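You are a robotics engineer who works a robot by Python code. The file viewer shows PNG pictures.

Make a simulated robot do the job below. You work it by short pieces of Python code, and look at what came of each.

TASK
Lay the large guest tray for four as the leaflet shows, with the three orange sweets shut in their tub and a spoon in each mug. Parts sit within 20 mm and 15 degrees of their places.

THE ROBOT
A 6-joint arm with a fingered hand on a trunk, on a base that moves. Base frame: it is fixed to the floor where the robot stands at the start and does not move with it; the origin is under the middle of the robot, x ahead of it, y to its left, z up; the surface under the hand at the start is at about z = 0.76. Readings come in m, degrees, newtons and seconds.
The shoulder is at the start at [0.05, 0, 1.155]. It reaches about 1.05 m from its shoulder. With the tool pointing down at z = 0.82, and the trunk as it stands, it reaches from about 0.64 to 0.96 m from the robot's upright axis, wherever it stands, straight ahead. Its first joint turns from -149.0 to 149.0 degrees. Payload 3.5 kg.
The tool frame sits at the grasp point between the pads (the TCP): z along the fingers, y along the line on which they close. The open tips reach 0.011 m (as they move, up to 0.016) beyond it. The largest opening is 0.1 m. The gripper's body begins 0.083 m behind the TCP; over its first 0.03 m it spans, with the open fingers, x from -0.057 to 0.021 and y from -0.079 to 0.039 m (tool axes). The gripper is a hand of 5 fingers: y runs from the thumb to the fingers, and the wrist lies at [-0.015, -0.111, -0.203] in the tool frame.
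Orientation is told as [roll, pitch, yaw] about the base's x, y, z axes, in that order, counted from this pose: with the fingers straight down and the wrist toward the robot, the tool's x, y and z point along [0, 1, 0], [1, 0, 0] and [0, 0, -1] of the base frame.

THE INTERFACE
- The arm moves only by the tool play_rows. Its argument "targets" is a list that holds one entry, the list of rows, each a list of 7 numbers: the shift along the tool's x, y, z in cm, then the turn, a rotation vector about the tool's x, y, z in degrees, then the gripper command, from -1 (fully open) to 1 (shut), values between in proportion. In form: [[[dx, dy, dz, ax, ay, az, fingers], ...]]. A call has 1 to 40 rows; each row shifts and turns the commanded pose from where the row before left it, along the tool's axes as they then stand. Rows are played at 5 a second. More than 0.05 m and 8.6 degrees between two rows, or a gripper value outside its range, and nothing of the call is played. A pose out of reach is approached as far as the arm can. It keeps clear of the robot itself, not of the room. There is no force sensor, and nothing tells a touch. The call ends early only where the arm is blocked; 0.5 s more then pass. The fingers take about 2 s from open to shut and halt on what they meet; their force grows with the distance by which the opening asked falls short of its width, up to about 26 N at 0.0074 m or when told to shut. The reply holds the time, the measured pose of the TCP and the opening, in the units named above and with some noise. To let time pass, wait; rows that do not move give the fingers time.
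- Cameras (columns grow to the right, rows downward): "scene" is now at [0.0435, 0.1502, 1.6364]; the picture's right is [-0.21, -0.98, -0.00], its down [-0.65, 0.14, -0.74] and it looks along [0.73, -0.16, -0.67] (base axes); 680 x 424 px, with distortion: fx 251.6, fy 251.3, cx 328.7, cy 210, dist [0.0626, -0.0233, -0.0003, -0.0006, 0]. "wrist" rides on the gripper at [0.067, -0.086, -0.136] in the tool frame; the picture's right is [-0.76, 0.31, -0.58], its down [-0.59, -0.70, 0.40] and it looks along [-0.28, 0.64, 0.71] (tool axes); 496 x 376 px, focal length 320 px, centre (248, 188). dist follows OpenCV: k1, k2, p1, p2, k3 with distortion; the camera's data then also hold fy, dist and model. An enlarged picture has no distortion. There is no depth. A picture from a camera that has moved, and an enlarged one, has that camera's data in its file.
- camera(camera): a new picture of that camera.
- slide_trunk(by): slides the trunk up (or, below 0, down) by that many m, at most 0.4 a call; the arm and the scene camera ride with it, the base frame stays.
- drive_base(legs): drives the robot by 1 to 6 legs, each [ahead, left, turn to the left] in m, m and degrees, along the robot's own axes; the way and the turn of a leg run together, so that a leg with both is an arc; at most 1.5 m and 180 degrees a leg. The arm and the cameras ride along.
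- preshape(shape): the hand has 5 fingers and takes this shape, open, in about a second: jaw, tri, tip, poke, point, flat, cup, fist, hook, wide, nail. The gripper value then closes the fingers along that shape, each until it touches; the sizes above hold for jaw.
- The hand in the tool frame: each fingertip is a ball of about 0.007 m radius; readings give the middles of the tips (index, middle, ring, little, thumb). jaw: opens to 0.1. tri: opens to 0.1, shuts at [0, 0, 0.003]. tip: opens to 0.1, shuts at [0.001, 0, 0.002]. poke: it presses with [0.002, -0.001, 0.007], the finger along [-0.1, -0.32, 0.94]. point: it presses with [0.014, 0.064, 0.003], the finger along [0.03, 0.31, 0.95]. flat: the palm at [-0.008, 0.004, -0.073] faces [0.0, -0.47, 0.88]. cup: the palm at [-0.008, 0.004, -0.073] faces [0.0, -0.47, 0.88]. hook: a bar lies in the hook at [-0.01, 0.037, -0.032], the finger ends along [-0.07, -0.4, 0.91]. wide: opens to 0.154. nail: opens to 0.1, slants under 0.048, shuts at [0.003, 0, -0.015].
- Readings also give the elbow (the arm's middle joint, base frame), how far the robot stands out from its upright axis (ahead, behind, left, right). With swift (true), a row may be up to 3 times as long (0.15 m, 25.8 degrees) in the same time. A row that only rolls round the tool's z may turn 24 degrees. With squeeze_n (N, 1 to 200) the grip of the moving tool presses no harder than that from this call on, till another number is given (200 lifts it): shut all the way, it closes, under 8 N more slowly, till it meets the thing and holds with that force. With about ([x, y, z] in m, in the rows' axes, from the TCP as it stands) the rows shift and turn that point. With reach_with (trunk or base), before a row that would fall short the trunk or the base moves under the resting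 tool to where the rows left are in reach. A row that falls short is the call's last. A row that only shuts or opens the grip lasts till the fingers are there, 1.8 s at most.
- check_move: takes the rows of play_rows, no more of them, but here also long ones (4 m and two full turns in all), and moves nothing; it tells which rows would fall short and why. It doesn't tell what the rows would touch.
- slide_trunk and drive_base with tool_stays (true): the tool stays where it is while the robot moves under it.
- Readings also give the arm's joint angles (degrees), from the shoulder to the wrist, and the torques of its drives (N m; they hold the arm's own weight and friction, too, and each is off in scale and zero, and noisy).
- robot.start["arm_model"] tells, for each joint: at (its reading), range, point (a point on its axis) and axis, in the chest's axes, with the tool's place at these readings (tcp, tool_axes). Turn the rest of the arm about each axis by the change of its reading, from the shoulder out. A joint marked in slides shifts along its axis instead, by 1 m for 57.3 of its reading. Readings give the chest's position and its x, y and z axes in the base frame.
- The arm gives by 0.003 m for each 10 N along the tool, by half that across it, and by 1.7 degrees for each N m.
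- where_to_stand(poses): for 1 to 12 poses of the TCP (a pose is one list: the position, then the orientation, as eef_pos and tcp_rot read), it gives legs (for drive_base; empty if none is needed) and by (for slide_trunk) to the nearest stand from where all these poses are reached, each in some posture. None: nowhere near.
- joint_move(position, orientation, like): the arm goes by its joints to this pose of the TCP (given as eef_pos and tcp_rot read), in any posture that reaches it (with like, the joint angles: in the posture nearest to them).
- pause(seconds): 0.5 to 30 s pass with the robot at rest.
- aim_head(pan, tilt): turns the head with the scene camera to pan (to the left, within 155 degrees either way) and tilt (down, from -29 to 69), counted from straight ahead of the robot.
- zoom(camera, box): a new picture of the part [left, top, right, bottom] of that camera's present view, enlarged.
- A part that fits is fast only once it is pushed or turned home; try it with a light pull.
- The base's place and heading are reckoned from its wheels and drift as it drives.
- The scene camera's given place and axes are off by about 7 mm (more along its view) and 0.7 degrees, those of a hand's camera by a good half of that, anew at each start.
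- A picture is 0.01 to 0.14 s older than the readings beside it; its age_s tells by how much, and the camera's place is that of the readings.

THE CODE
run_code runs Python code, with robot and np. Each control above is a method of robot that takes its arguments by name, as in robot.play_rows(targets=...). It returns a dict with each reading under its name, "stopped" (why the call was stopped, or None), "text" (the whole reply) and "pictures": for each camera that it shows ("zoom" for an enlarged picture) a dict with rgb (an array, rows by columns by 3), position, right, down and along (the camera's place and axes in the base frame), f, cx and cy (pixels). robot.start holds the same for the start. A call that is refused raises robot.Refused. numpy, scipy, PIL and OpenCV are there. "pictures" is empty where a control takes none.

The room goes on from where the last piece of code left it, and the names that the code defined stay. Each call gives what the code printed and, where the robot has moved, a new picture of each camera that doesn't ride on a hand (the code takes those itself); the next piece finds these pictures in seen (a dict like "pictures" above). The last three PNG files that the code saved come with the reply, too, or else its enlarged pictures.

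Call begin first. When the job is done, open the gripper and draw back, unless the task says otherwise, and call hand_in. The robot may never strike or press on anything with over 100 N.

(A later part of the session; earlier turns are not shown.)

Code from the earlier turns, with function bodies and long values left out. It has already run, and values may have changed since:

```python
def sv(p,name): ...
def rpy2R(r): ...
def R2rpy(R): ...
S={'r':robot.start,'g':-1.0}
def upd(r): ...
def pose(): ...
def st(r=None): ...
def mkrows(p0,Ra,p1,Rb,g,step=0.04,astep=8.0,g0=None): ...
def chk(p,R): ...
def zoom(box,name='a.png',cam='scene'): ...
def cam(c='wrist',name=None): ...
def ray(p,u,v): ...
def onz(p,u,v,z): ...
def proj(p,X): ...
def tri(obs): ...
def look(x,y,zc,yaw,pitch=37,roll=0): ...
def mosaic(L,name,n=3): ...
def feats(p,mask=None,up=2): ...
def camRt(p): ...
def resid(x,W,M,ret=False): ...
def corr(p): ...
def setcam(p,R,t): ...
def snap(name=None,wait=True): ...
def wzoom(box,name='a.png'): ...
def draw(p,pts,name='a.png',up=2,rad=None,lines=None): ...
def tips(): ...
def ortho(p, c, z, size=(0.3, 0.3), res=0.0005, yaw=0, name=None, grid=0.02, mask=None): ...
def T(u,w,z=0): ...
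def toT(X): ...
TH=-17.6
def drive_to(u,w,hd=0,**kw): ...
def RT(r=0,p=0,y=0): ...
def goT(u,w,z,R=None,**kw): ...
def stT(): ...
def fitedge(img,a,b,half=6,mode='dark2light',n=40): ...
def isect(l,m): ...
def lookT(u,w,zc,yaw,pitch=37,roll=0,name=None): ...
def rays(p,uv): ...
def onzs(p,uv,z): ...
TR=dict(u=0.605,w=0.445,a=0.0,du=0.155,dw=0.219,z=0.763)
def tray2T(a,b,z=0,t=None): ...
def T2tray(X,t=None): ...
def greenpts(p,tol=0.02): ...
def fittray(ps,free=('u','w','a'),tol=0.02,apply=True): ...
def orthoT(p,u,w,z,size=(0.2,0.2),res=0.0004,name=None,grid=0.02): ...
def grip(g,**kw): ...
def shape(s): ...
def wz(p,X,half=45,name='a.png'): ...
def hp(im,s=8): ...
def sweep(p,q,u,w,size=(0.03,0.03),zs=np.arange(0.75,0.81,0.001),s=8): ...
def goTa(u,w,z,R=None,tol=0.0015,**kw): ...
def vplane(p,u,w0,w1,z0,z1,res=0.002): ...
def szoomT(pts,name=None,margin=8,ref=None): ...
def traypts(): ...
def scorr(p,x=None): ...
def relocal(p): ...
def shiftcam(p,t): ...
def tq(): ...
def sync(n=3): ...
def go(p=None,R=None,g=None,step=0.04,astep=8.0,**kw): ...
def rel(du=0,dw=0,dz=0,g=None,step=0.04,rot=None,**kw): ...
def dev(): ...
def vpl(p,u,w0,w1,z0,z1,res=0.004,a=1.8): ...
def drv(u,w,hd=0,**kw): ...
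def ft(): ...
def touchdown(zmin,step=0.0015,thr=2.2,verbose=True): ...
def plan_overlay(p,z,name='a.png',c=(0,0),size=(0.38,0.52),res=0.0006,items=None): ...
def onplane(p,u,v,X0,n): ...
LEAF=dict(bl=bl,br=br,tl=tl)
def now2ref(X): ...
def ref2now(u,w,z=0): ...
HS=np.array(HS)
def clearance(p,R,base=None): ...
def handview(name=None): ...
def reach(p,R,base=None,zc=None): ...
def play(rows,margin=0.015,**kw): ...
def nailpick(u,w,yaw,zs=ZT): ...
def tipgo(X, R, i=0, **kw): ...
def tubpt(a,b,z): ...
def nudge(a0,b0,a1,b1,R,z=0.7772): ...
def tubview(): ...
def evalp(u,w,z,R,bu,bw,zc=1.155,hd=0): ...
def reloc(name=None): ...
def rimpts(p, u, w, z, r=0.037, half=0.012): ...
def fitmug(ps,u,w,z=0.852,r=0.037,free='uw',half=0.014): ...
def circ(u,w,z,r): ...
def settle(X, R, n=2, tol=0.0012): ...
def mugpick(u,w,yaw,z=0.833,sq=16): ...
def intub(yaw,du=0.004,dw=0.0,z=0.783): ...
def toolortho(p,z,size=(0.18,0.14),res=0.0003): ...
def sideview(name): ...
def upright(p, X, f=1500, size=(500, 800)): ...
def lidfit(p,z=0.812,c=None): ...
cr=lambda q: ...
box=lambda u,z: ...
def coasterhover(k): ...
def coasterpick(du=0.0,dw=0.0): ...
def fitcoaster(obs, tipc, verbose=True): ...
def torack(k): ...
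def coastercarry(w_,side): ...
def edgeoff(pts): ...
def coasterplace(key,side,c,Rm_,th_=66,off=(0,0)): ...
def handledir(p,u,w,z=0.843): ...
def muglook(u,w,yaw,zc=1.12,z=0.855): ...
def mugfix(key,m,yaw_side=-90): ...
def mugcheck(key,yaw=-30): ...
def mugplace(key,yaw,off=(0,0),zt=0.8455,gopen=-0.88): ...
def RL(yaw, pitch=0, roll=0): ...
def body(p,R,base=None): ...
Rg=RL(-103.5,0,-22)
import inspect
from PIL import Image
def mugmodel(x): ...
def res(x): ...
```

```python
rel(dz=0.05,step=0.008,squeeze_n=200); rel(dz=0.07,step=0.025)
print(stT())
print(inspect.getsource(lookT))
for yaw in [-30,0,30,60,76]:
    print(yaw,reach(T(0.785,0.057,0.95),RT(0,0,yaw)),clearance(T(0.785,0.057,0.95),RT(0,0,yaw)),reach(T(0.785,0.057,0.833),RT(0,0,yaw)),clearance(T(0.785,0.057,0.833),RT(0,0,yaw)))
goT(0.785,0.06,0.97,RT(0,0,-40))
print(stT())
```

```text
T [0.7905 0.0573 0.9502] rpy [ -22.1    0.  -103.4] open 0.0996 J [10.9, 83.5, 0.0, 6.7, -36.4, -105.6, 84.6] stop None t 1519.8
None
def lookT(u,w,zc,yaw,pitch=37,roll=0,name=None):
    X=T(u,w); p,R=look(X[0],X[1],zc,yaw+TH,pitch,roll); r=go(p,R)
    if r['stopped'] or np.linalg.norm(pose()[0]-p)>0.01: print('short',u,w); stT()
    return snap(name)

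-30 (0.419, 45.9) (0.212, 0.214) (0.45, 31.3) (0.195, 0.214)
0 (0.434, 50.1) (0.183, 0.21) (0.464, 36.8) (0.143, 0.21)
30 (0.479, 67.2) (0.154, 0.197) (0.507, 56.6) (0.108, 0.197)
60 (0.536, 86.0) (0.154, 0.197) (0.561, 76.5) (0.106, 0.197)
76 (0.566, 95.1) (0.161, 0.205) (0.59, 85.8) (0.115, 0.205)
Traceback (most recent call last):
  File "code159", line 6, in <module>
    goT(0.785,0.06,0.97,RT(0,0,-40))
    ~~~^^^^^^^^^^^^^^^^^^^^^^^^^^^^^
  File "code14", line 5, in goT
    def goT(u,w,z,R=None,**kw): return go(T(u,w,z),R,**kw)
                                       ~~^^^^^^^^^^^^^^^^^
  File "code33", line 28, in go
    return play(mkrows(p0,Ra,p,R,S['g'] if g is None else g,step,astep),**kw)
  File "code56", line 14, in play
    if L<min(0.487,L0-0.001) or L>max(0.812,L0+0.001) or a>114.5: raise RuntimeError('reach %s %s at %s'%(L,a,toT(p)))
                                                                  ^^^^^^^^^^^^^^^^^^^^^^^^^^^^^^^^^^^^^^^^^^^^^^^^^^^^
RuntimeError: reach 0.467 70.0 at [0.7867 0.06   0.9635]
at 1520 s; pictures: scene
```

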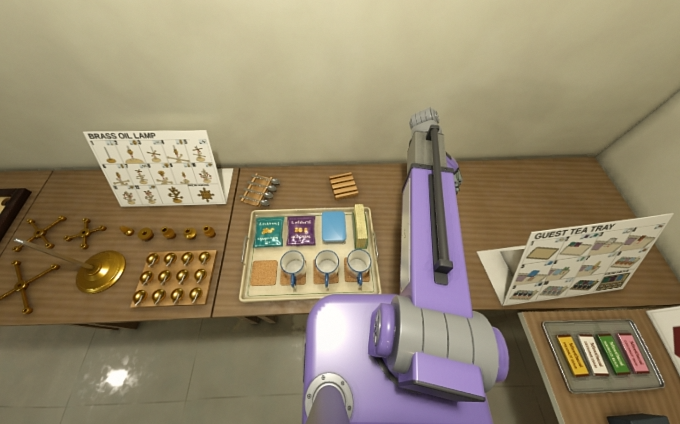

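```python
p,R=S['c']
for b in [(0.10,0.25),(0.10,0.30)]:
    print(b,evalp(*toT(p),R,*b,1.212),[evalp(0.785,0.057,z,RT(0,0,y),*b,1.212) for y,z in [(-20,0.97),(76,0.833),(76,0.96)]])
r=drv(0.10,0.26,0,tool_stays=True); print(stT(),toT([*S['r']['robot x, y, heading'][:2],0]))
```

```text
(0.1, 0.25) ((0.736, 106.9), (0.208, 0.116)) [((0.554, 49.0), (0.205, 0.211)), ((0.716, 85.7), (0.106, 0.205)), ((0.695, 93.9), (0.16, 0.205))]
(0.1, 0.3) ((0.745, 104.6), (0.208, 0.116)) [((0.571, 49.1), (0.205, 0.211)), ((0.738, 88.1), (0.112, 0.205)), ((0.719, 96.2), (0.165, 0.205))]
base T [0.1014 0.2632] 0.3000000000000007 None
T [0.7897 0.0598 0.9509] rpy [ -22.2   -0.1 -103.1] open 0.0996 J [8.9, 84.8, 0.0, 14.6, -37.0, -106.3, 83.3] stop None t 1524.8
None [0.1014 0.2632 0.    ]
at 1525 s; pictures: scene
```

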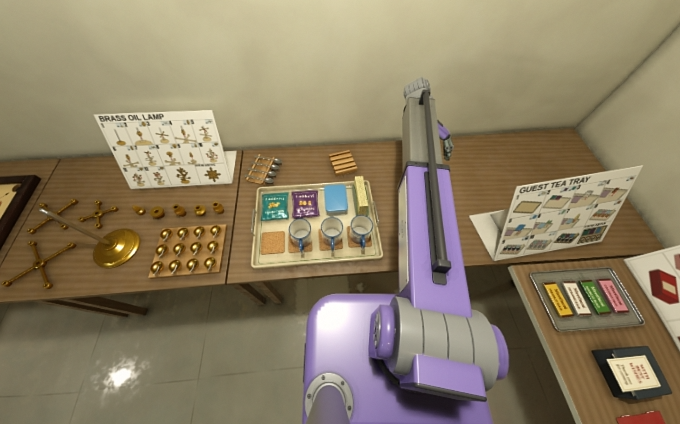

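```python
goT(0.785,0.06,0.98,RT(0,0,-20))
m=muglook(0.783,0.057,10); print(m)
```

```text
mug [0.7866 0.0601 0.855  0.0376] [89] med 0.00052
handle -14.243243243243244
(np.float64(0.7866414030610211), np.float64(0.060090795647822284), -14.243243243243244)
at 1530 s; pictures: scene, c.png
```

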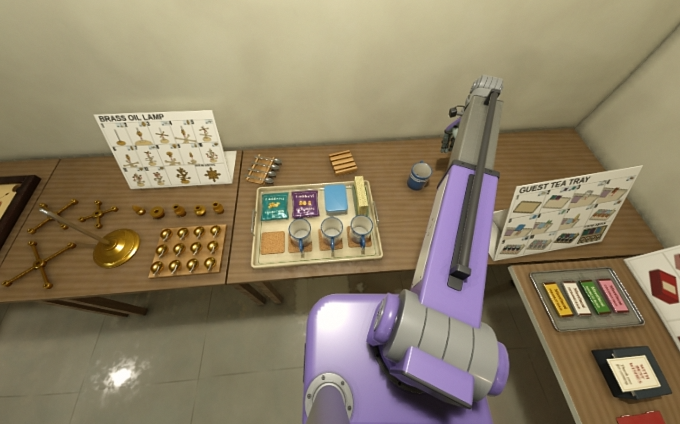

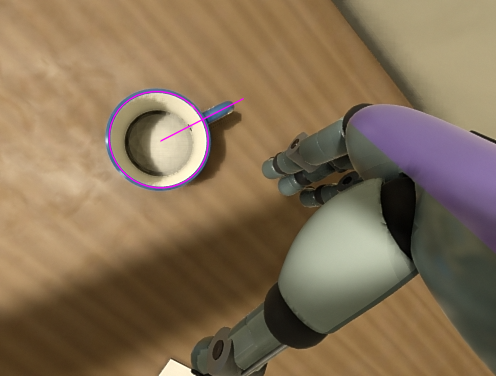

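```python
psi=m[2]+90
goT(m[0],m[1],0.97,RT(0,0,psi),g=-1)
mugpick(m[0],m[1],psi); print(stT())
```

```text
[ 0.6 -0.  -0.4] 15.43
[ 1.2  0.7 -1.9] 15.38
0.0764 [[6, 50, 2], [-12, 42, 4], [-27, 43, 1], [-43, 44, -15], [0, -44, 3]] [ 1.1  0.7 -2. ] 15.8
0.0761 [[6, 50, 2], [-12, 42, 4], [-27, 43, 0], [-43, 44, -15], [0, -45, 3]] [ 0.5  0.7 -2.2] 17.62
T [0.7842 0.0615 0.8508] rpy [ 0.3  0.1 75.6] open 0.0761 J [27.1, 77.3, 0.0, 13.2, 35.9, -87.3, -107.4] stop None t 1543.8
None
at 1544 s; pictures: scene, a.png
```

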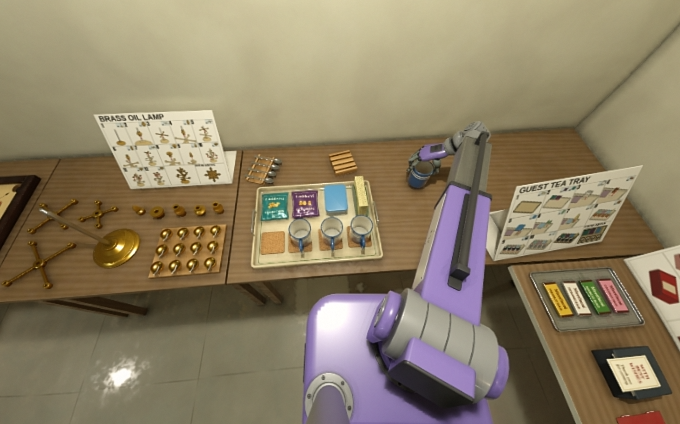

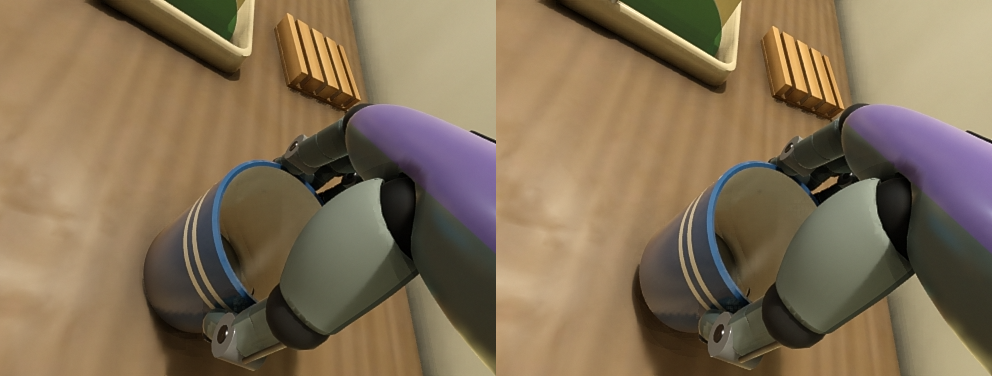

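```python
rel(dz=0.125,step=0.015)
goT(0.80,0.05,0.98,RT(0,0,-10),step=0.015,astep=5); print(S['r']['opening'],ft())
r=drv(-0.075,0.42,0); print(stT())
goT(0.66,0.06,0.98,RT(0,0,-10),step=0.015)
q=reloc('z.png'); print(TR); a=snap('a.png'); print(S['r']['opening'],ft())
```

```text
0.0755 [[7, 52, 1], [-12, 42, 4], [-27, 43, 0], [-43, 44, -15], [0, -44, 3]]
base T [-0.0778  0.4212] 0.3000000000000007 None
T [0.6251 0.2114 0.9776] rpy [-0.1 -0.2 -9.6] open 0.0762 J [21.6, 87.0, 0.0, 5.5, 8.8, -50.7, -14.8] stop None t 1553.0
None
{'u': 0.5885, 'w': 0.4968, 'a': 5.0961, 'du': 0.1539, 'dw': 0.2191, 'z': 0.7681} far/near/left/right [ 136 1407  515  259] med 0.00077
{'u': 0.5884700454598142, 'w': 0.4968095930814772, 'a': 5.096137181744794, 'du': 0.1539006015797885, 'dw': 0.21906638169617093, 'z': 0.7681183522453595}
0.0762 [[6, 51, 1], [-11, 42, 5], [-27, 43, 0], [-43, 44, -15], [0, -44, 3]]
at 1557 s; pictures: scene, z.png, a.png
```

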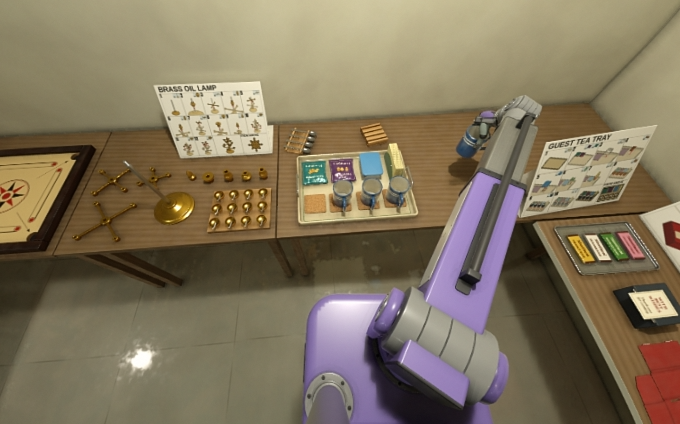

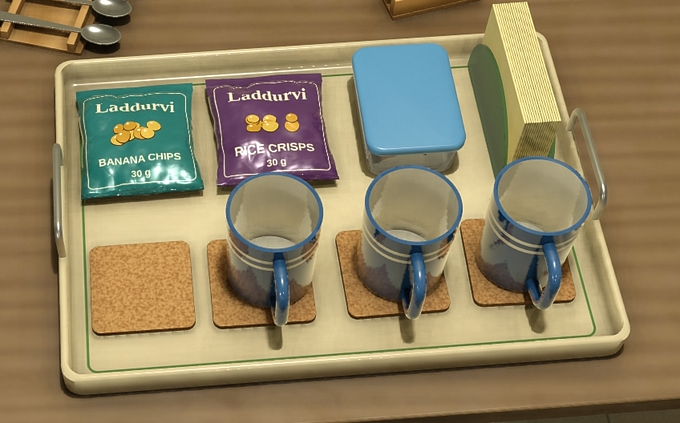

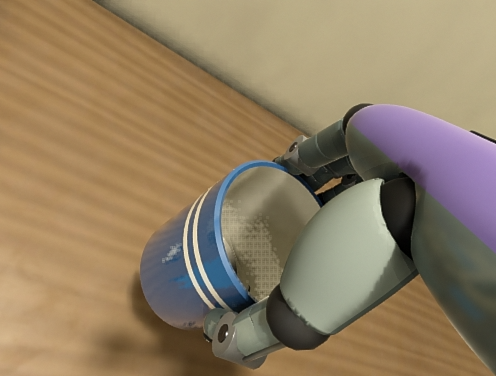

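```python
goT(0.62,0.45,0.985,RT(0,0,-55),step=0.02,astep=5)
mugplace('c1',TR['a']-90,zt=0.8435); print(stT())
```

```text
[ 2.5 -2.3  1.5] 15.49
z 0.85 dev [ 0.9 -0.9  1.4] dT2 1.2 dT6 -0.08
z 0.8485 dev [ 1.8 -1.   0.7] dT2 0.8 dT6 -0.13
z 0.847 dev [ 2.5 -1.1 -0.1] dT2 -0.1 dT6 0.06
z 0.8455 dev [ 2.  -0.8  1.6] dT2 0.1 dT6 -0.02
z 0.844 dev [ 1.5 -0.5  1.3] dT2 2.6 dT6 -0.03
0.0946 [[6, 55, 0], [-11, 54, 3], [-27, 54, 2], [-42, 51, -20], [0, -55, 3]]
T [0.5052 0.6583 0.941 ] rpy [ -0.2  -0.1 -84.9] open 0.0946 J [-33.7, 83.8, 0.0, 7.8, -32.5, -101.9, 117.4] stop None t 1581.0
None
at 1581 s; pictures: scene, a.png
```

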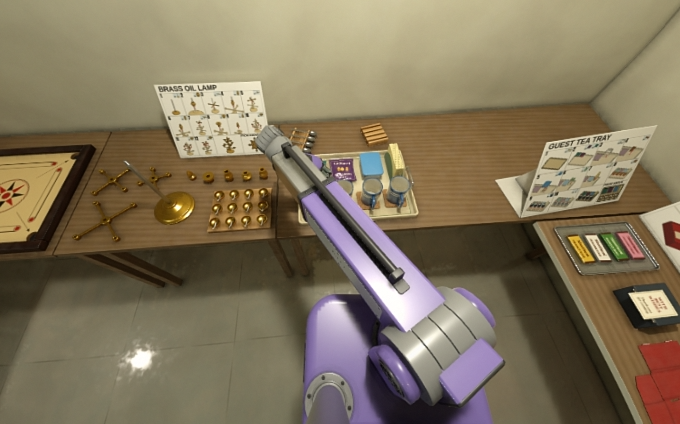

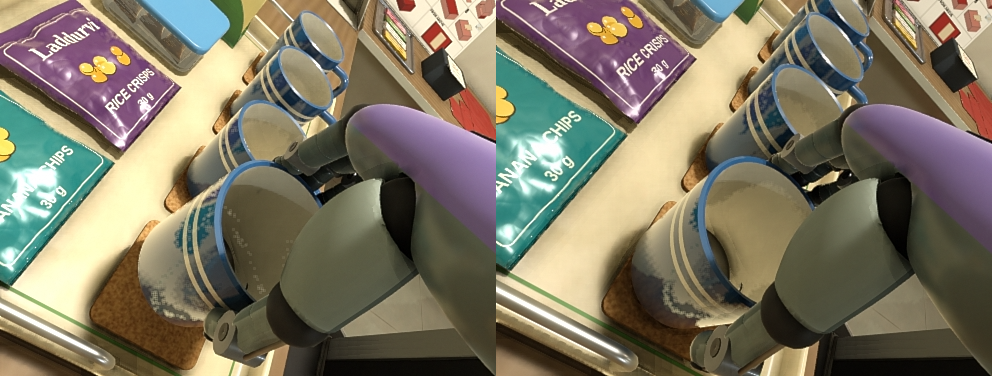

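```python
rel(dz=0.04)
m=mugcheck('c1')
```

```text
mug [0.5055 0.6577 0.867  0.0376] [84] med 0.00022
handle -173.38834951456312
c1 off [ 0.0054 -0.0014] yaw 1.515513303692103
at 1585 s; pictures: scene, c.png
```

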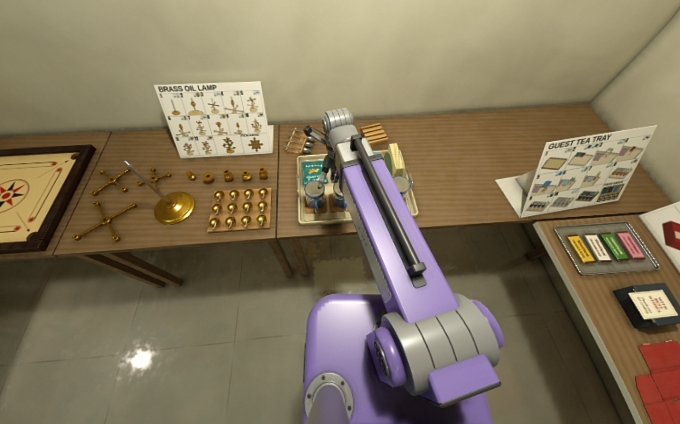

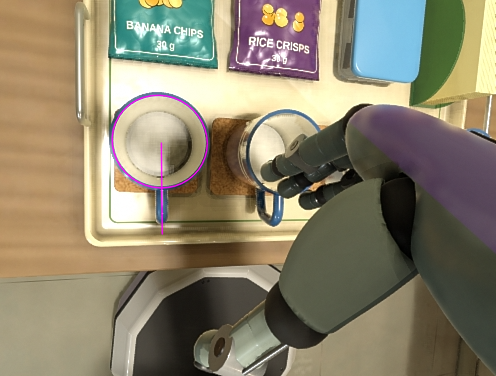

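```python
M={'c1':m}
for k in ['c2','c3','c4']:
    M[k]=mugcheck(k)
```

```text
mug [0.5114 0.5448 0.867  0.0376] [90] med 0.00046
handle -174.89908256880733
c2 off [ 0.0012 -0.0021] yaw 0.004780249447890128
mug [0.5175 0.4317 0.867  0.0376] [90] med 0.00049
handle -176.890243902439
c3 off [-0.0028 -0.0037] yaw -1.9863810841837903
mug [0.5297 0.3249 0.867  0.0376] [90] med 0.00051
handle -175.06603773584905
c4 off [-0.0001  0.001 ] yaw -0.16217491759385894
at 1590 s; pictures: scene, c.png
```

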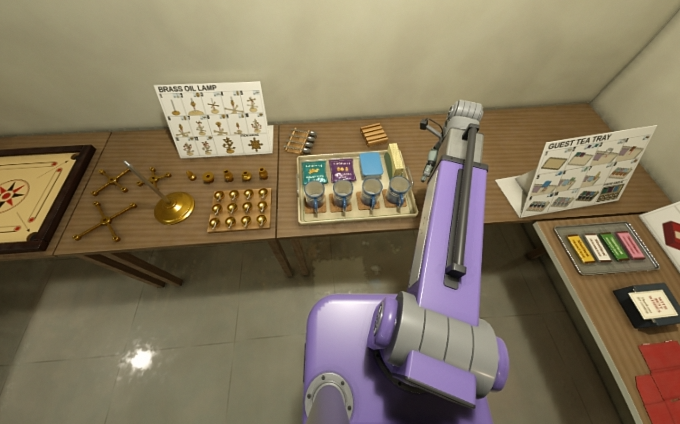

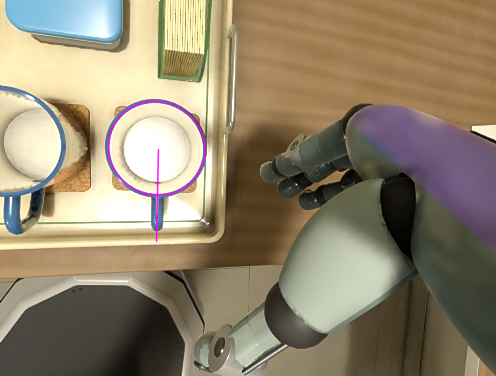

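```python
goT(0.55,0.55,0.99,RT(0,0,-60))
mugfix('c1',M['c1']); rel(dz=0.04); M['c1']=mugcheck('c1')
```

```text
[-1.3 -0.8  0.9] 14.01
0.069 [[6, 50, 1], [-11, 42, 5], [-27, 42, 1], [-43, 42, -15], [0, -43, 3]]
z 0.851 dev [-1.2  0.4  0.7] dT2 0.7 dT6 -0.18
z 0.8495 dev [-1.   0.1  0.4] dT2 -0.1 dT6 0.03
z 0.848 dev [-1.2 -1.2 -0.2] dT2 0.8 dT6 -0.12
z 0.8465 dev [ 0.2 -0.9  0.1] dT2 0.4 dT6 -0.01
z 0.845 dev [-0.5 -1.   2. ] dT2 1.9 dT6 -0.21
z 0.8435 dev [-0.7 -1.4  3.1] dT2 3.4 dT6 -0.06
mug [0.5023 0.6581 0.867  0.0376] [85] med 0.00022
handle -174.41584158415841
c1 off [ 0.0021 -0.0007] yaw 0.48802123409677733
at 1618 s; pictures: scene, c.png
```

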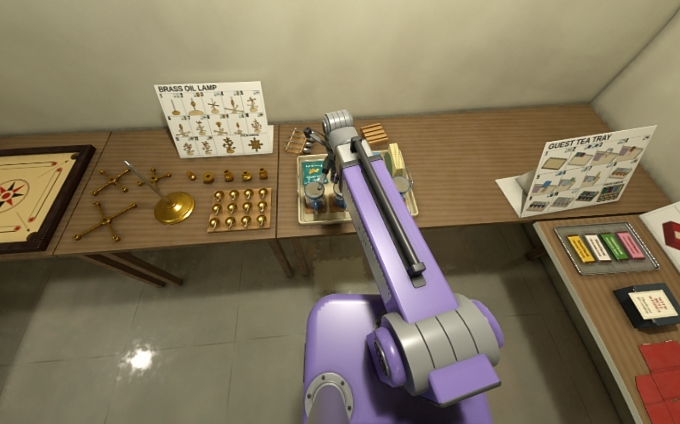

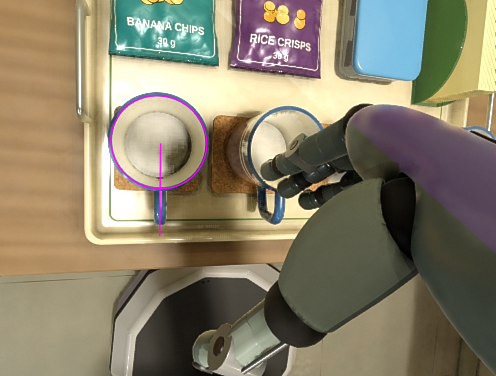

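```python
goT(0.62,0.30,1.02,RT(0,0,-10))
z1=robot.zoom(camera='scene',box=[270,112,340,168])['pictures']['zoom']; Image.fromarray(z1['rgb']).save('z1.png')
z2=robot.zoom(camera='scene',box=[515,150,635,225])['pictures']['zoom']; Image.fromarray(z2['rgb']).save('z2.png')
z3=robot.zoom(camera='scene',box=[140,70,340,195])['pictures']['zoom']; Image.fromarray(z3['rgb']).save('z3.png')
import os; print(sorted(os.listdir('.')), os.getcwd())
```

```text
['.link', '.mark', '.new', '.shown', 'a.png', 'b.png', 'c.png', 'now.json', 'pics', 'printed.txt', 's0.png', 'w0.png', 'z.png', 'z1.png', 'z2.png', 'z3.png'] /workdir/runs/start0
at 1621 s; pictures: scene, z1.png, z2.png, z3.png
```

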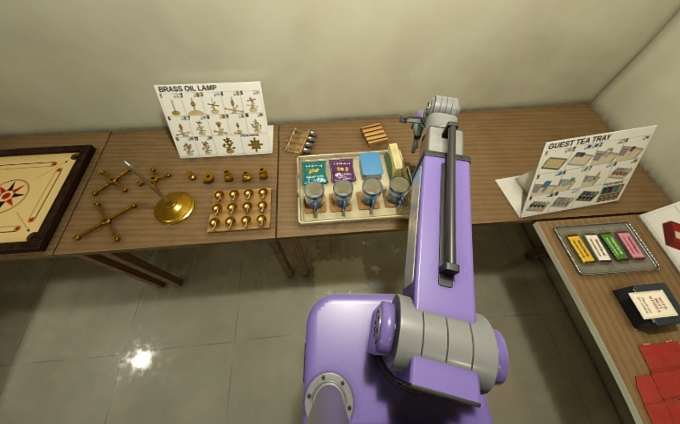

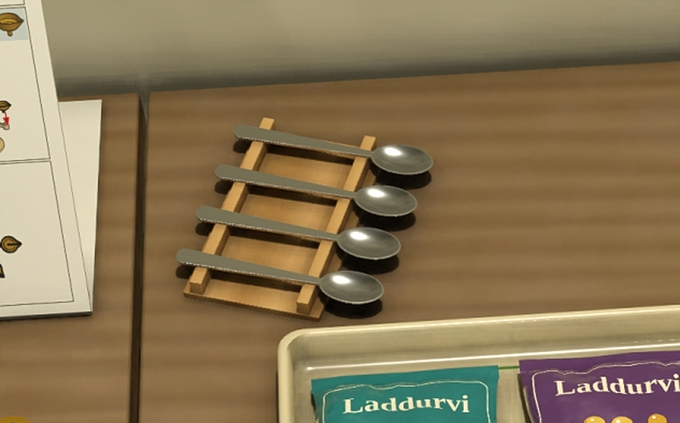

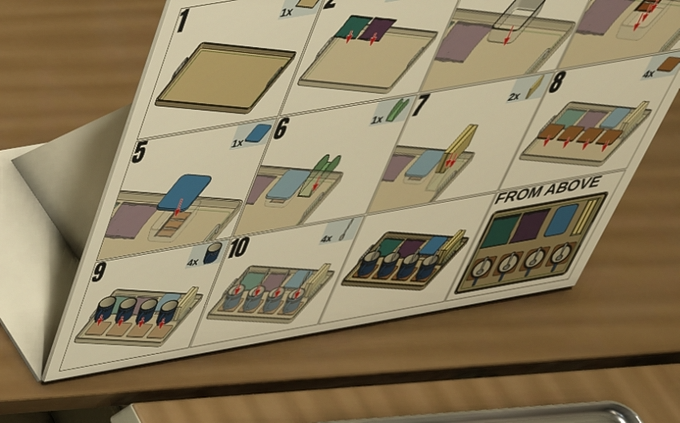

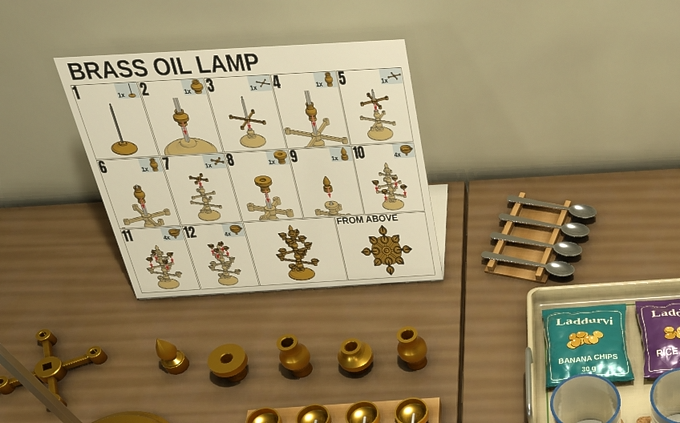

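```python
print(HS)
z3c=scorr(z3); z1c=scorr(z1)
bl=toT(onz(z3c,136,298,0.76)); br=toT(onz(z3c,444,279,0.76)); print(bl,br,np.linalg.norm(bl-br))
for zt in [0.98,1.0,1.0194,1.04]:
    tl=toT(onz(z3c,54,56,zt)); tr=toT(onz(z3c,406,40,zt)); print(zt,tl,tr,np.linalg.norm(tl-tr),np.linalg.norm(tr-br),(tr-br)@(br-bl))
print('foot',toT(onz(z3c,448,184,0.76)))
for a,b in [((177,256),(383,290)),((196,213),(401,246)),((215,172),(417,204)),((234,131),(433,162))]:
    A=toT(onz(z1c,*a,0.778));B=toT(onz(z1c,*b,0.778)); print(A,B,np.linalg.norm(A-B),np.degrees(np.arctan2(*(B-A)[1::-1])))
```

```text
[[-0.046 -0.056 -0.08   0.012]
 [-0.046  0.    -0.08   0.012]
 [-0.046  0.055 -0.001  0.012]
 [-0.046  0.055 -0.04   0.012]
 [-0.046  0.055 -0.08   0.012]
 [-0.017 -0.056 -0.001  0.012]
 [-0.017 -0.056 -0.04   0.012]
 [-0.017 -0.056 -0.08   0.012]
 [-0.017  0.    -0.001  0.012]
 [-0.017  0.    -0.04   0.012]
 [-0.017  0.    -0.08   0.012]
 [-0.017  0.055 -0.001  0.012]
 [-0.017  0.055 -0.04   0.012]
 [-0.017  0.055 -0.08   0.012]
 [ 0.012 -0.056 -0.001  0.012]
 [ 0.012 -0.056 -0.04   0.012]
 [ 0.012 -0.056 -0.08   0.012]
 [ 0.012  0.    -0.001  0.012]
 [ 0.012  0.    -0.04   0.012]
 [ 0.012  0.    -0.08   0.012]
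 [ 0.012  0.055 -0.001  0.012]
 [ 0.012  0.055 -0.04   0.012]
 [ 0.012  0.055 -0.08   0.012]
 [-0.018 -0.02  -0.1    0.045]
 [-0.01  -0.05  -0.1    0.035]
 [-0.015 -0.06  -0.135  0.045]
 [-0.015 -0.085 -0.17   0.045]
 [-0.015 -0.111 -0.203  0.06 ]
 [ 0.067 -0.086 -0.136  0.022]
 [ 0.04  -0.086 -0.15   0.02 ]]
[0.749  1.2973 0.76  ] [0.7855 0.8737 0.76  ] 0.42518912287751454
0.98 [0.9621 1.3541 0.98  ] [0.9953 0.9044 0.98  ] 0.45097360546847554 0.3056011442776319 -0.005375684549014792
1.0 [0.9331 1.3322 1.    ] [0.9654 0.8954 1.    ] 0.4380375455842644 0.3007603431043047 -0.0026573835576251567
1.0194 [0.905  1.311  1.0194] [0.9364 0.8867 1.0194] 0.4254895674965795 0.30039795428199595 -2.0631595977221942e-05
1.04 [0.8752 1.2885 1.04  ] [0.9056 0.8774 1.04  ] 0.41216542581584226 0.3047000581822826 0.002779218425154098
foot [0.9746 0.8902 0.76  ]
[0.8145 0.8208 0.778 ] [0.7866 0.6899 0.778 ] 0.1338570888910202 -102.02994076466464
[0.8514 0.8122 0.778 ] [0.8235 0.6802 0.778 ] 0.1350040542603835 -101.94091591735477
[0.8876 0.8033 0.778 ] [0.8597 0.6714 0.778 ] 0.13483304289771417 -101.94979426095611
[0.9249 0.7941 0.778 ] [0.8971 0.6623 0.778 ] 0.1346574225572887 -101.95279056203415
at 1621 s; pictures: none, as the robot has not moved
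```

```python
L2=now2ref(np.array([[0.749,1.2973,0.76],[0.7855,0.8737,0.76],[0.905,1.311,1.0194]]))
LEAF2=dict(bl=L2[0],br=L2[1],tl=L2[2])
SP0=[now2ref(np.array([[a[0],a[1],0.778],[b[0],b[1],0.778]])) for a,b in [((0.8145,0.8208),(0.7866,0.6899)),((0.8514,0.8122),(0.8235,0.6802)),((0.8876,0.8033),(0.8597,0.6714)),((0.9249,0.7941),(0.8971,0.6623))]]
def leafd(P,rad,LF):
    a=LF['br']-LF['bl'];b=LF['tl']-LF['bl'];d=P-LF['bl']
    s=np.clip(d@a/(a@a),0,1);t=np.clip(d@b/(b@b),0,1)
    return np.linalg.norm(d-s[:,None]*a-t[:,None]*b,axis=1)-rad
def clearance(p,R,base=None):
    P,rad=body(p,R,base);P=now2ref(P)
    dl=np.minimum(leafd(P,rad,LEAF),leafd(P,rad,LEAF2))
    dw=1.031-(P[:,1]-0.47)*0.03-P[:,0]-rad
    return round(float(dl.min()),3),round(float(dw.min()),3)
print(robot.start['arm_model'])
goT(0.62,0.15,1.05,RL(-100,0,0))
shape('tip'); grip(0.8); print(ft(),S['r']['opening'])
```

```text
{'at': [43.42, 96.45, 0.0, 8.6, 26.14, -69.84, -46.68], 'range': [[-147.0, 147.0], [38.0, 138.0], [0.0, 0.0], [0.0, 19.0], [-164.0, 164.0], [-115.0, 115.0], [-172.0, 172.0]], 'point': [[0.0494, 0.0004, -0.1297], [0.0494, 0.0004, 0.0003], [0.3092, -0.2455, 0.041], [0.4319, -0.3616, 0.0602], [0.4319, -0.3616, 0.0602], [0.5041, -0.4299, 0.0715], [0.5432, -0.4299, 0.0196]], 'axis': [[0.0005, -0.0004, -1.0], [-0.6874, -0.7263, -0.0001], [0.0, 0.0, 0.0], [0.7217, -0.683, 0.113], [0.7217, -0.683, 0.113], [-0.5808, -0.6862, -0.4379], [0.6023, -0.0004, -0.7983]], 'slides': [False, False, False, True, False, False, False], 'tcp': [0.6154, -0.415, -0.1313], 'tool_axes': [[0.0001, 1.0, -0.0003], [1.0, -0.0001, 0.0006], [0.0006, -0.0003, -1.0]]}
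[[2, 10, 2], [-9, -12, -33], [-23, -17, -42], [-34, -16, -49], [0, -8, 2]] 0.0183
at 1627 s; pictures: scene
```

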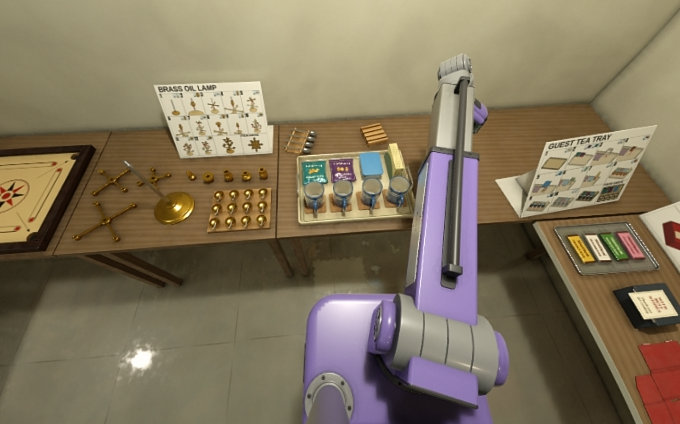

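```python
HV=[]
for R in [RL(80,0,-35),RL(35,35,-10)]:
    print(reach(T(0.66,0.25,1.08),R),clearance(T(0.66,0.25,1.08),R), np.round(toT(R[:,2]),2))
print(np.round(toT(RL(80,0,35)[:,2]),2))
goT(0.62,0.2,1.05,RT(0,0,0))
goT(0.66,0.3,1.08,RL(80,0,-40))
p=pose(); c=toT(p[0]+p[1]@[0,0,-0.04])
q=scorr(szoomT([c+d for d in np.array([[.07,.07,0],[-.07,-.07,0]])],'z1.png')); q['tp'],q['tR']=p; HV.append(q)
print(q['tR'].T@(q['position']-q['tp']))
```

```text
(0.626, 76.0) (0.323, 0.323) [ 0.56 -0.1  -0.82]
(0.718, 90.4) (0.352, 0.275) [-0.36 -0.47 -0.81]
[-0.56  0.1  -0.82]
[ 0.1852  0.162  -0.936 ]
at 1634 s; pictures: scene, z1.png
```

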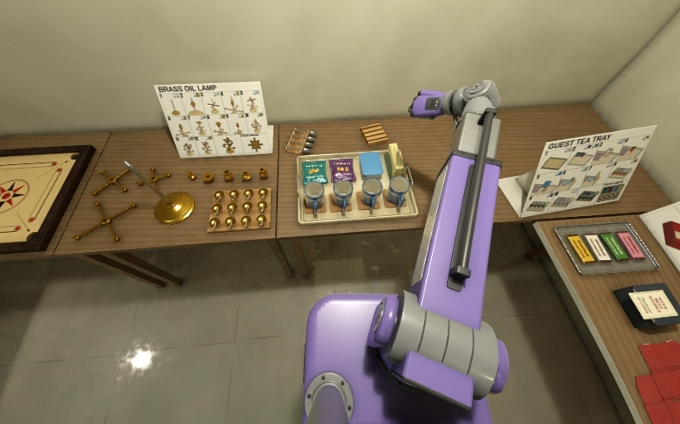

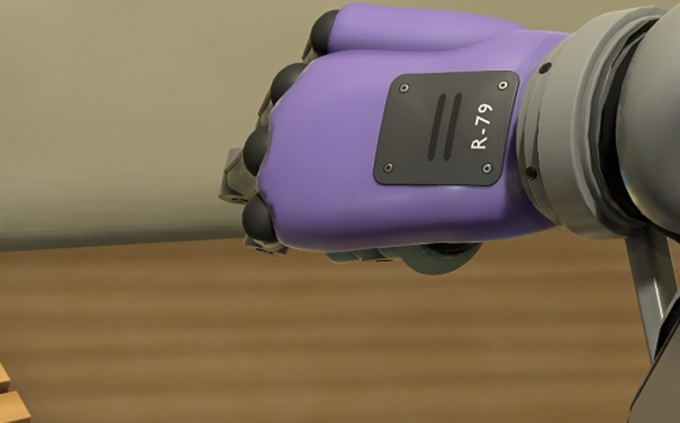

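```python
def hview(u,w,z,R,name):
    goT(u,w,z,R); upd(robot.pause(seconds=0.5))
    p=pose(); c=toT(p[0]+p[1]@[0,0,-0.04])
    q=scorr(szoomT([c+d for d in np.array([[.06,.06,0],[-.06,-.06,0]])],None)); q['tp'],q['tR']=p
    print(q['tR'].T@(q['position']-q['tp']))
    tp=[p[0]+p[1]@np.array(f) for f in S['r']['fingertips']]
    draw(q,tp,name,1,rad=0.007); return q
HV=[hview(0.52,0.3,1.08,RL(80,0,35),'z1.png')]
HV.append(hview(0.55,0.4,1.10,RL(30,45,35),'z2.png')); stT()
```

```text
Traceback (most recent call last):
  File "code172", line 2, in hview
    goT(u,w,z,R); upd(robot.pause(seconds=0.5))
    ~~~^^^^^^^^^
  File "code14", line 5, in goT
    def goT(u,w,z,R=None,**kw): return go(T(u,w,z),R,**kw)
                                       ~~^^^^^^^^^^^^^^^^^
  File "code33", line 28, in go
    return play(mkrows(p0,Ra,p,R,S['g'] if g is None else g,step,astep),**kw)
  File "code56", line 14, in play
    if L<min(0.487,L0-0.001) or L>max(0.812,L0+0.001) or a>114.5: raise RuntimeError('reach %s %s at %s'%(L,a,toT(p)))
                                                                  ^^^^^^^^^^^^^^^^^^^^^^^^^^^^^^^^^^^^^^^^^^^^^^^^^^^^
RuntimeError: reach 0.687 116.1 at [0.548 0.3   1.08 ]
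at 1634 s; pictures: none, as the robot has not moved
```

```python
HV=[hview(0.56,0.2,1.0,RL(80,0,24),'z1.png')]
for R in [RL(30,35,25),RL(45,30,25),RL(20,40,30),RL(0,30,30)]:
    print(reach(T(0.56,0.35,1.03),R),np.round(R.T@(np.array(HV[0]['position'])-T(0.56,0.35,1.03)),2))
```

```text
Traceback (most recent call last):
  File "code172", line 2, in hview
    goT(u,w,z,R); upd(robot.pause(seconds=0.5))
    ~~~^^^^^^^^^
  File "code14", line 5, in goT
    def goT(u,w,z,R=None,**kw): return go(T(u,w,z),R,**kw)
                                       ~~^^^^^^^^^^^^^^^^^
  File "code33", line 28, in go
    return play(mkrows(p0,Ra,p,R,S['g'] if g is None else g,step,astep),**kw)
  File "code56", line 14, in play
    if L<min(0.487,L0-0.001) or L>max(0.812,L0+0.001) or a>114.5: raise RuntimeError('reach %s %s at %s'%(L,a,toT(p)))
                                                                  ^^^^^^^^^^^^^^^^^^^^^^^^^^^^^^^^^^^^^^^^^^^^^^^^^^^^
RuntimeError: reach 0.75 117.4 at [0.56 0.2  1.  ]
at 1634 s; pictures: none, as the robot has not moved
```

```python
cp=np.array(seen['scene']['position'])
out=[]
for yaw in range(-60,100,10):
  for pi in range(-30,61,10):
    for ro in range(-40,61,10):
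      R=RL(yaw,pi,ro)
      for X in [(0.56,0.4,1.03),(0.6,0.3,1.05),(0.55,0.45,1.15)]:
        L,a=reach(T(*X),R)
        if not(0.5<L<0.8 and a<110): continue
        v=R.T@(cp-T(*X)); v/=np.linalg.norm(v)
        wr=R@[-0.015,-0.111,-0.203]
        if toT(wr)[1]>-0.08: continue
        out.append((round(v[2],2),np.round(v,2),yaw,pi,ro,X,L,a))
out.sort(key=lambda o:-o[0])
for o in out[:12]: print(o)
```

```text
(np.float64(0.4), array([-0.08, -0.91,  0.4 ]), 0, 60, 60, (0.6, 0.3, 1.05), 0.718, 108.2)
(np.float64(0.4), array([ 0.16, -0.9 ,  0.4 ]), 10, 50, 60, (0.6, 0.3, 1.05), 0.723, 107.9)
(np.float64(0.38), array([-0.  , -0.93,  0.38]), 10, 60, 60, (0.56, 0.4, 1.03), 0.672, 108.1)
(np.float64(0.38), array([ 0.4 , -0.84,  0.38]), 20, 40, 60, (0.6, 0.3, 1.05), 0.731, 108.5)
(np.float64(0.36), array([-0.05, -0.93,  0.36]), -10, 60, 40, (0.6, 0.3, 1.05), 0.727, 109.8)
(np.float64(0.36), array([ 0.23, -0.9 ,  0.36]), 10, 50, 50, (0.6, 0.3, 1.05), 0.732, 109.5)
(np.float64(0.36), array([ 0.24, -0.9 ,  0.36]), 20, 50, 60, (0.56, 0.4, 1.03), 0.677, 107.8)
(np.float64(0.34), array([-0.12, -0.93,  0.34]), -10, 60, 50, (0.6, 0.3, 1.05), 0.709, 106.5)
(np.float64(0.34), array([ 0.46, -0.82,  0.34]), 30, 40, 60, (0.56, 0.4, 1.03), 0.685, 108.5)
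(np.float64(0.33), array([ 0.04, -0.94,  0.33]), 10, 50, 60, (0.55, 0.45, 1.15), 0.631, 107.3)
(np.float64(0.33), array([ 0.28, -0.9 ,  0.33]), 20, 40, 60, (0.55, 0.45, 1.15), 0.638, 107.4)
(np.float64(0.32), array([-0.17, -0.93,  0.32]), -10, 60, 60, (0.6, 0.3, 1.05), 0.689, 102.4)
at 1634 s; pictures: none, as the robot has not moved
```

```python
goT(0.64,0.35,1.08,RL(20,10,0))
HV=[hview(0.6,0.35,1.08,RL(0,45,35),'z1.png')]
HV.append(hview(0.6,0.35,1.08,RL(50,20,25),'z2.png')); stT()
```

```text
[ 0.1744 -0.8784  0.1663]
[ 0.79   -0.4256 -0.1607]
T [0.5981 0.3501 1.0803] rpy [25.  20.2 49.7] open 0.0089 J [14.7, 96.2, 0.0, 12.4, 26.5, -104.9, -46.8] stop None t 1641.2
at 1641 s; pictures: scene, z1.png, z2.png
```

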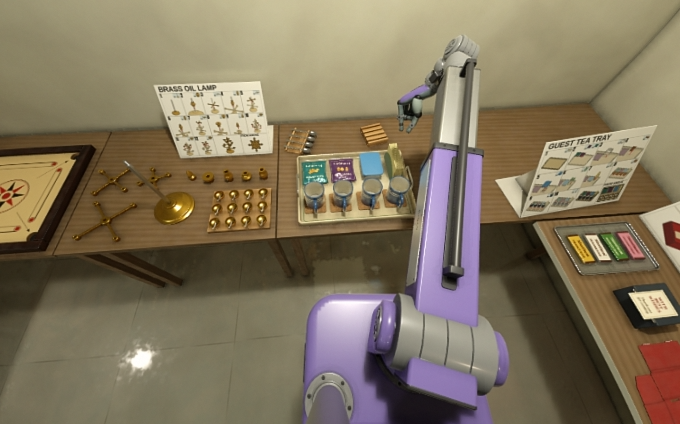

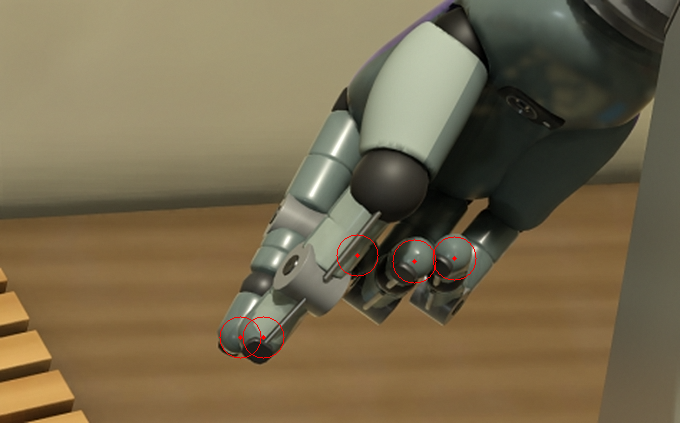

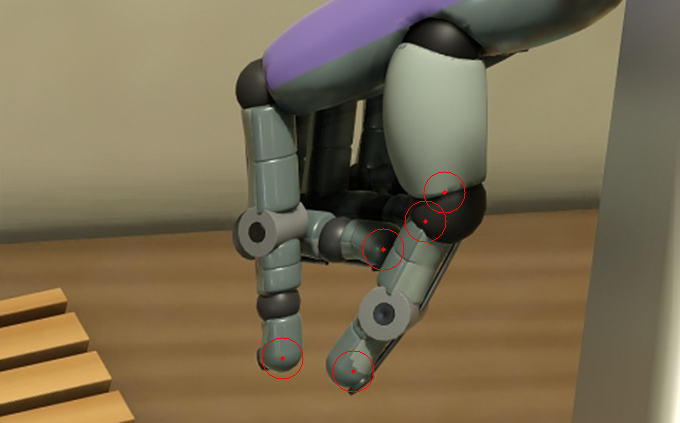

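```python
q=HV[0]
def ontool(q,u,v,ax,val):
    o,d=ray(q,u,v); o=q['tR'].T@(o-q['tp']); d=q['tR'].T@d
    return o+d*(val-o[ax])/d[ax]
for nm,uv,y in [('ringPIP',(380,325),0.02),('litPIP',(445,326),0.015),('lit2',(412,300),0.015),('lit3',(470,290),0.015),('litMCP',(520,232),0.01),('palm',(590,190),0.0),('palm2',(640,118),-0.03),('thumbIP',(322,316),-0.022),('idx+',(265,235),0.015)]:
    X=ontool(q,*uv,1,y); print(nm,X,[round((X[0]*np.sin(np.radians(b))-X[2]*np.cos(np.radians(b)))*1000) for b in (30,40,45,50,55,60)])
q=HV[1]
for nm,uv in [('idxPIP out',(234,232)),('thumbIP out',(410,322)),('thumbMCP out',(485,215)),('idxDIP',(257,305)),('thumbtip low',(352,393)),('idx low',(280,373))]:
    print(nm,ontool(q,*uv,0,0.003))
```

```text
ringPIP [-0.0362  0.02   -0.0279] [6, -2, -6, -10, -14, -17]
litPIP [-0.0527  0.015  -0.0389] [7, -4, -10, -15, -21, -26]
lit2 [-0.0385  0.015  -0.0389] [14, 5, 0, -4, -9, -14]
lit3 [-0.0519  0.015  -0.0522] [19, 7, 0, -6, -13, -19]
litMCP [-0.052   0.01   -0.0739] [38, 23, 15, 8, 0, -8]
palm [-0.0593  0.     -0.0937] [51, 34, 24, 15, 5, -4]
palm2 [-0.0498 -0.03   -0.1092] [70, 52, 42, 32, 22, 11]
thumbIP [-0.0096 -0.022  -0.0104] [4, 2, 1, -1, -2, -3]
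idx+ [ 0.014   0.015  -0.0267] [30, 29, 29, 28, 27, 25]
idxPIP out [ 0.003   0.0358 -0.0331]
thumbIP out [ 0.003  -0.0313 -0.015 ]
thumbMCP out [ 0.003  -0.0489 -0.0492]
idxDIP [ 0.003   0.0231 -0.012 ]
thumbtip low [ 0.003  -0.016   0.0095]
idx low [0.003  0.0107 0.0077]
at 1641 s; pictures: none, as the robot has not moved
```

```python
goT(0.64,0.40,1.05,RL(0,0,0))
ims=[]
for pan in [70,150]:
    robot.aim_head(pan=pan,tilt=55); ims.append(robot.camera(camera='scene')['pictures']['scene'])
upd(robot.aim_head(pan=0,tilt=60))
Image.fromarray(np.hstack([i['rgb'] for i in ims])).save('a.png')
s=scorr(robot.camera(camera='scene')['pictures']['scene'])
print('leg feet',[toT(onz(s,*uv,0.0)) for uv in [(290,275),(305,272)]],'edge',toT(onz(s,276,238,0.76)))
print(S['r']['stands out'])
```

```text
leg feet [array([0.4019, 0.8636, 0.    ]), array([0.4224, 0.765 , 0.    ])] edge [0.3432 0.808  0.76  ]
[0.755, 0.336, 0.31, 0.314]
at 1650 s; pictures: scene, a.png
```

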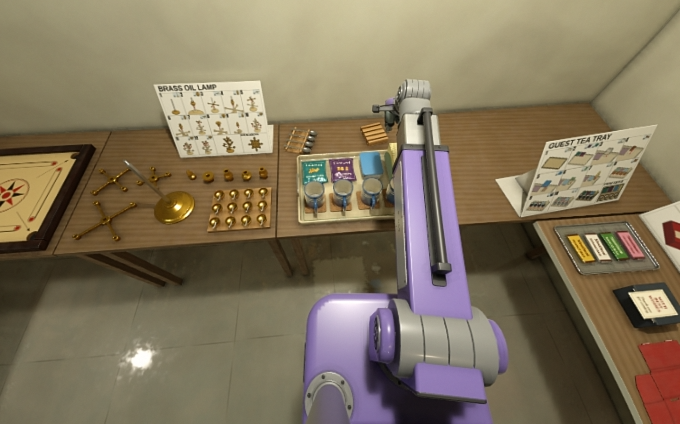

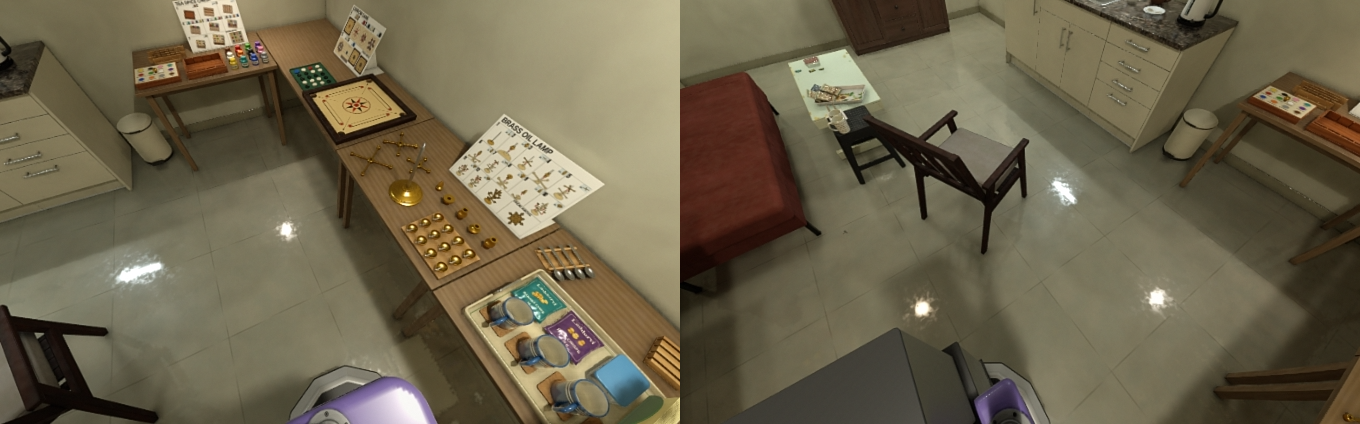

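```python
print('chair legs',[toT(onz(ims[1],*uv,0.0)) for uv in [(304,252),(243,218),(346,197)]],'bed',toT(onz(ims[1],140,233,0.0)))
print('lamp rod', toT(onz(s,174,207,0.77)))
r=drv(-0.075,0.72,0); r=drv(0.0,0.74,0); print(stT())
goT(0.66,0.35,1.05,RL(0,0,0))
q=reloc('z.png')
```

```text
chair legs [array([-0.9723,  0.8687,  0.    ]), array([-1.4746,  0.5826,  0.    ]), array([-1.2519,  1.4011,  0.    ])] bed [-1.7192 -0.1152  0.    ]
lamp rod [0.4755 1.2367 0.77  ]
base T [-0.0747  0.7241] 0.8000000000000007 None
base T [-0.0027  0.7421] 0.7000000000000028 None
T [0.7138 0.7219 1.0504] rpy [0.  0.2 0.5] open 0.009 J [4.7, 94.4, 0.0, 4.3, 3.1, -57.7, -5.0] stop None t 1655.4
None
{'u': 0.5899, 'w': 0.5043, 'a': 5.5333, 'du': 0.1539, 'dw': 0.2191, 'z': 0.7681} far/near/left/right [108 821 253   0] med 0.00072
at 1659 s; pictures: scene, z.png
```

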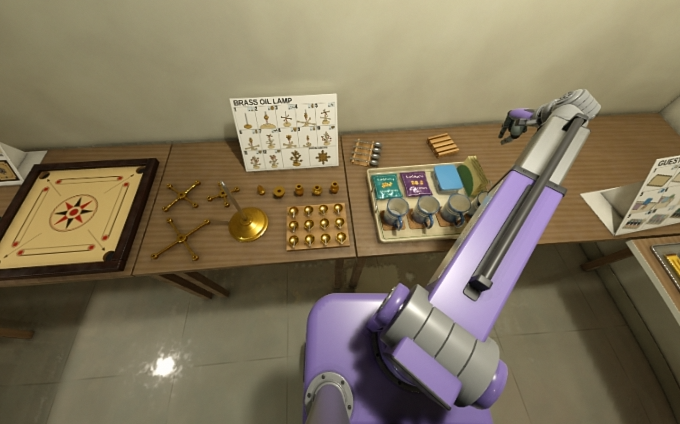

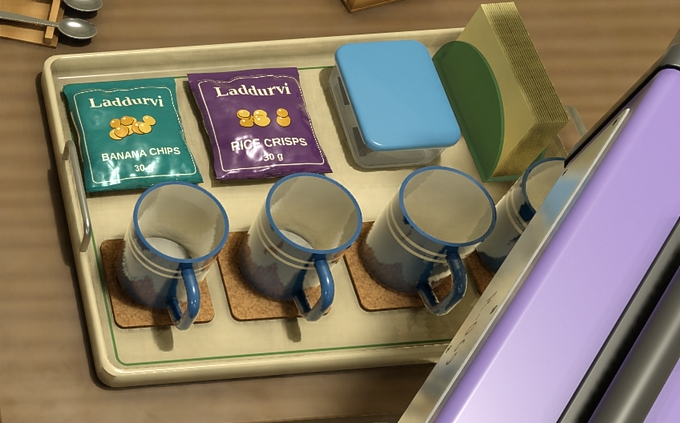

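```python
grip(0.3)
def chk(u,w,zc,yaw,pitch,roll=0):
    X=T(u,w); p,R=look(X[0],X[1],zc,yaw+TH,pitch,roll); print(toT(p),toT(p+R@[0.067,-0.086,-0.136]),reach(p,R),clearance(p,R))
for a in [(0.84,0.74,1.0,-30,37),(0.82,0.76,1.0,-12,37),(0.82,0.76,0.96,-12,10),(0.82,0.76,0.96,-12,0),(0.82,0.76,0.96,-50,10),(0.82,0.76,0.96,30,10)]: chk(*a)
```

```text
[0.7935 0.6869 0.8395] [0.8384 0.7383 0.9999] (0.786, 79.5) (0.152, 0.119)
[0.7922 0.6951 0.8395] [0.819  0.7579 0.9999] (0.792, 79.6) (0.143, 0.11)
[0.8649 0.6796 0.8108] [0.8191 0.7579 0.9597] (0.767, 49.6) (0.13, 0.062)
[0.8894 0.6745 0.8236] [0.8192 0.7579 0.9596] (0.757, 39.3) (0.13, 0.05)
[0.8059 0.669  0.8108] [0.818  0.7589 0.9597] (0.724, 58.8) (0.13, 0.142)
[0.9072 0.7304 0.8108] [0.8208 0.7578 0.9597] (0.827, 55.9) (0.13, 0.002)
at 1660 s; pictures: scene
```

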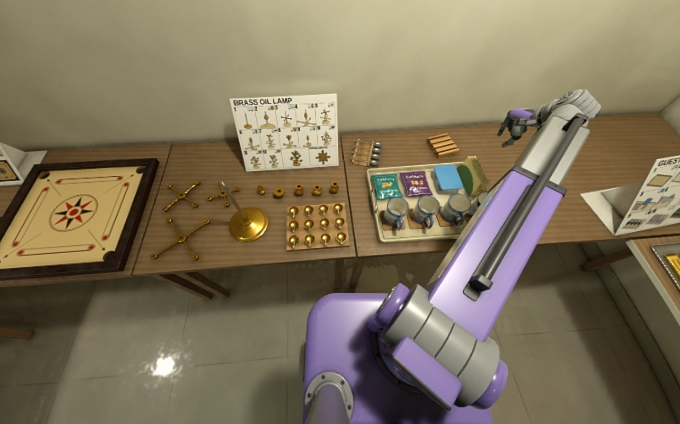

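```python
goT(0.76,0.62,1.0,RL(-25,20,0))
V1=lookT(0.85,0.755,1.01,-30,37,name='a.png')
V1z=wzoom([60,40,300,260],'b.png')
V2=lookT(0.76,0.78,0.98,-12,8,name='c.png')
```

```text
at 1667 s; pictures: scene, a.png, b.png, c.png
```

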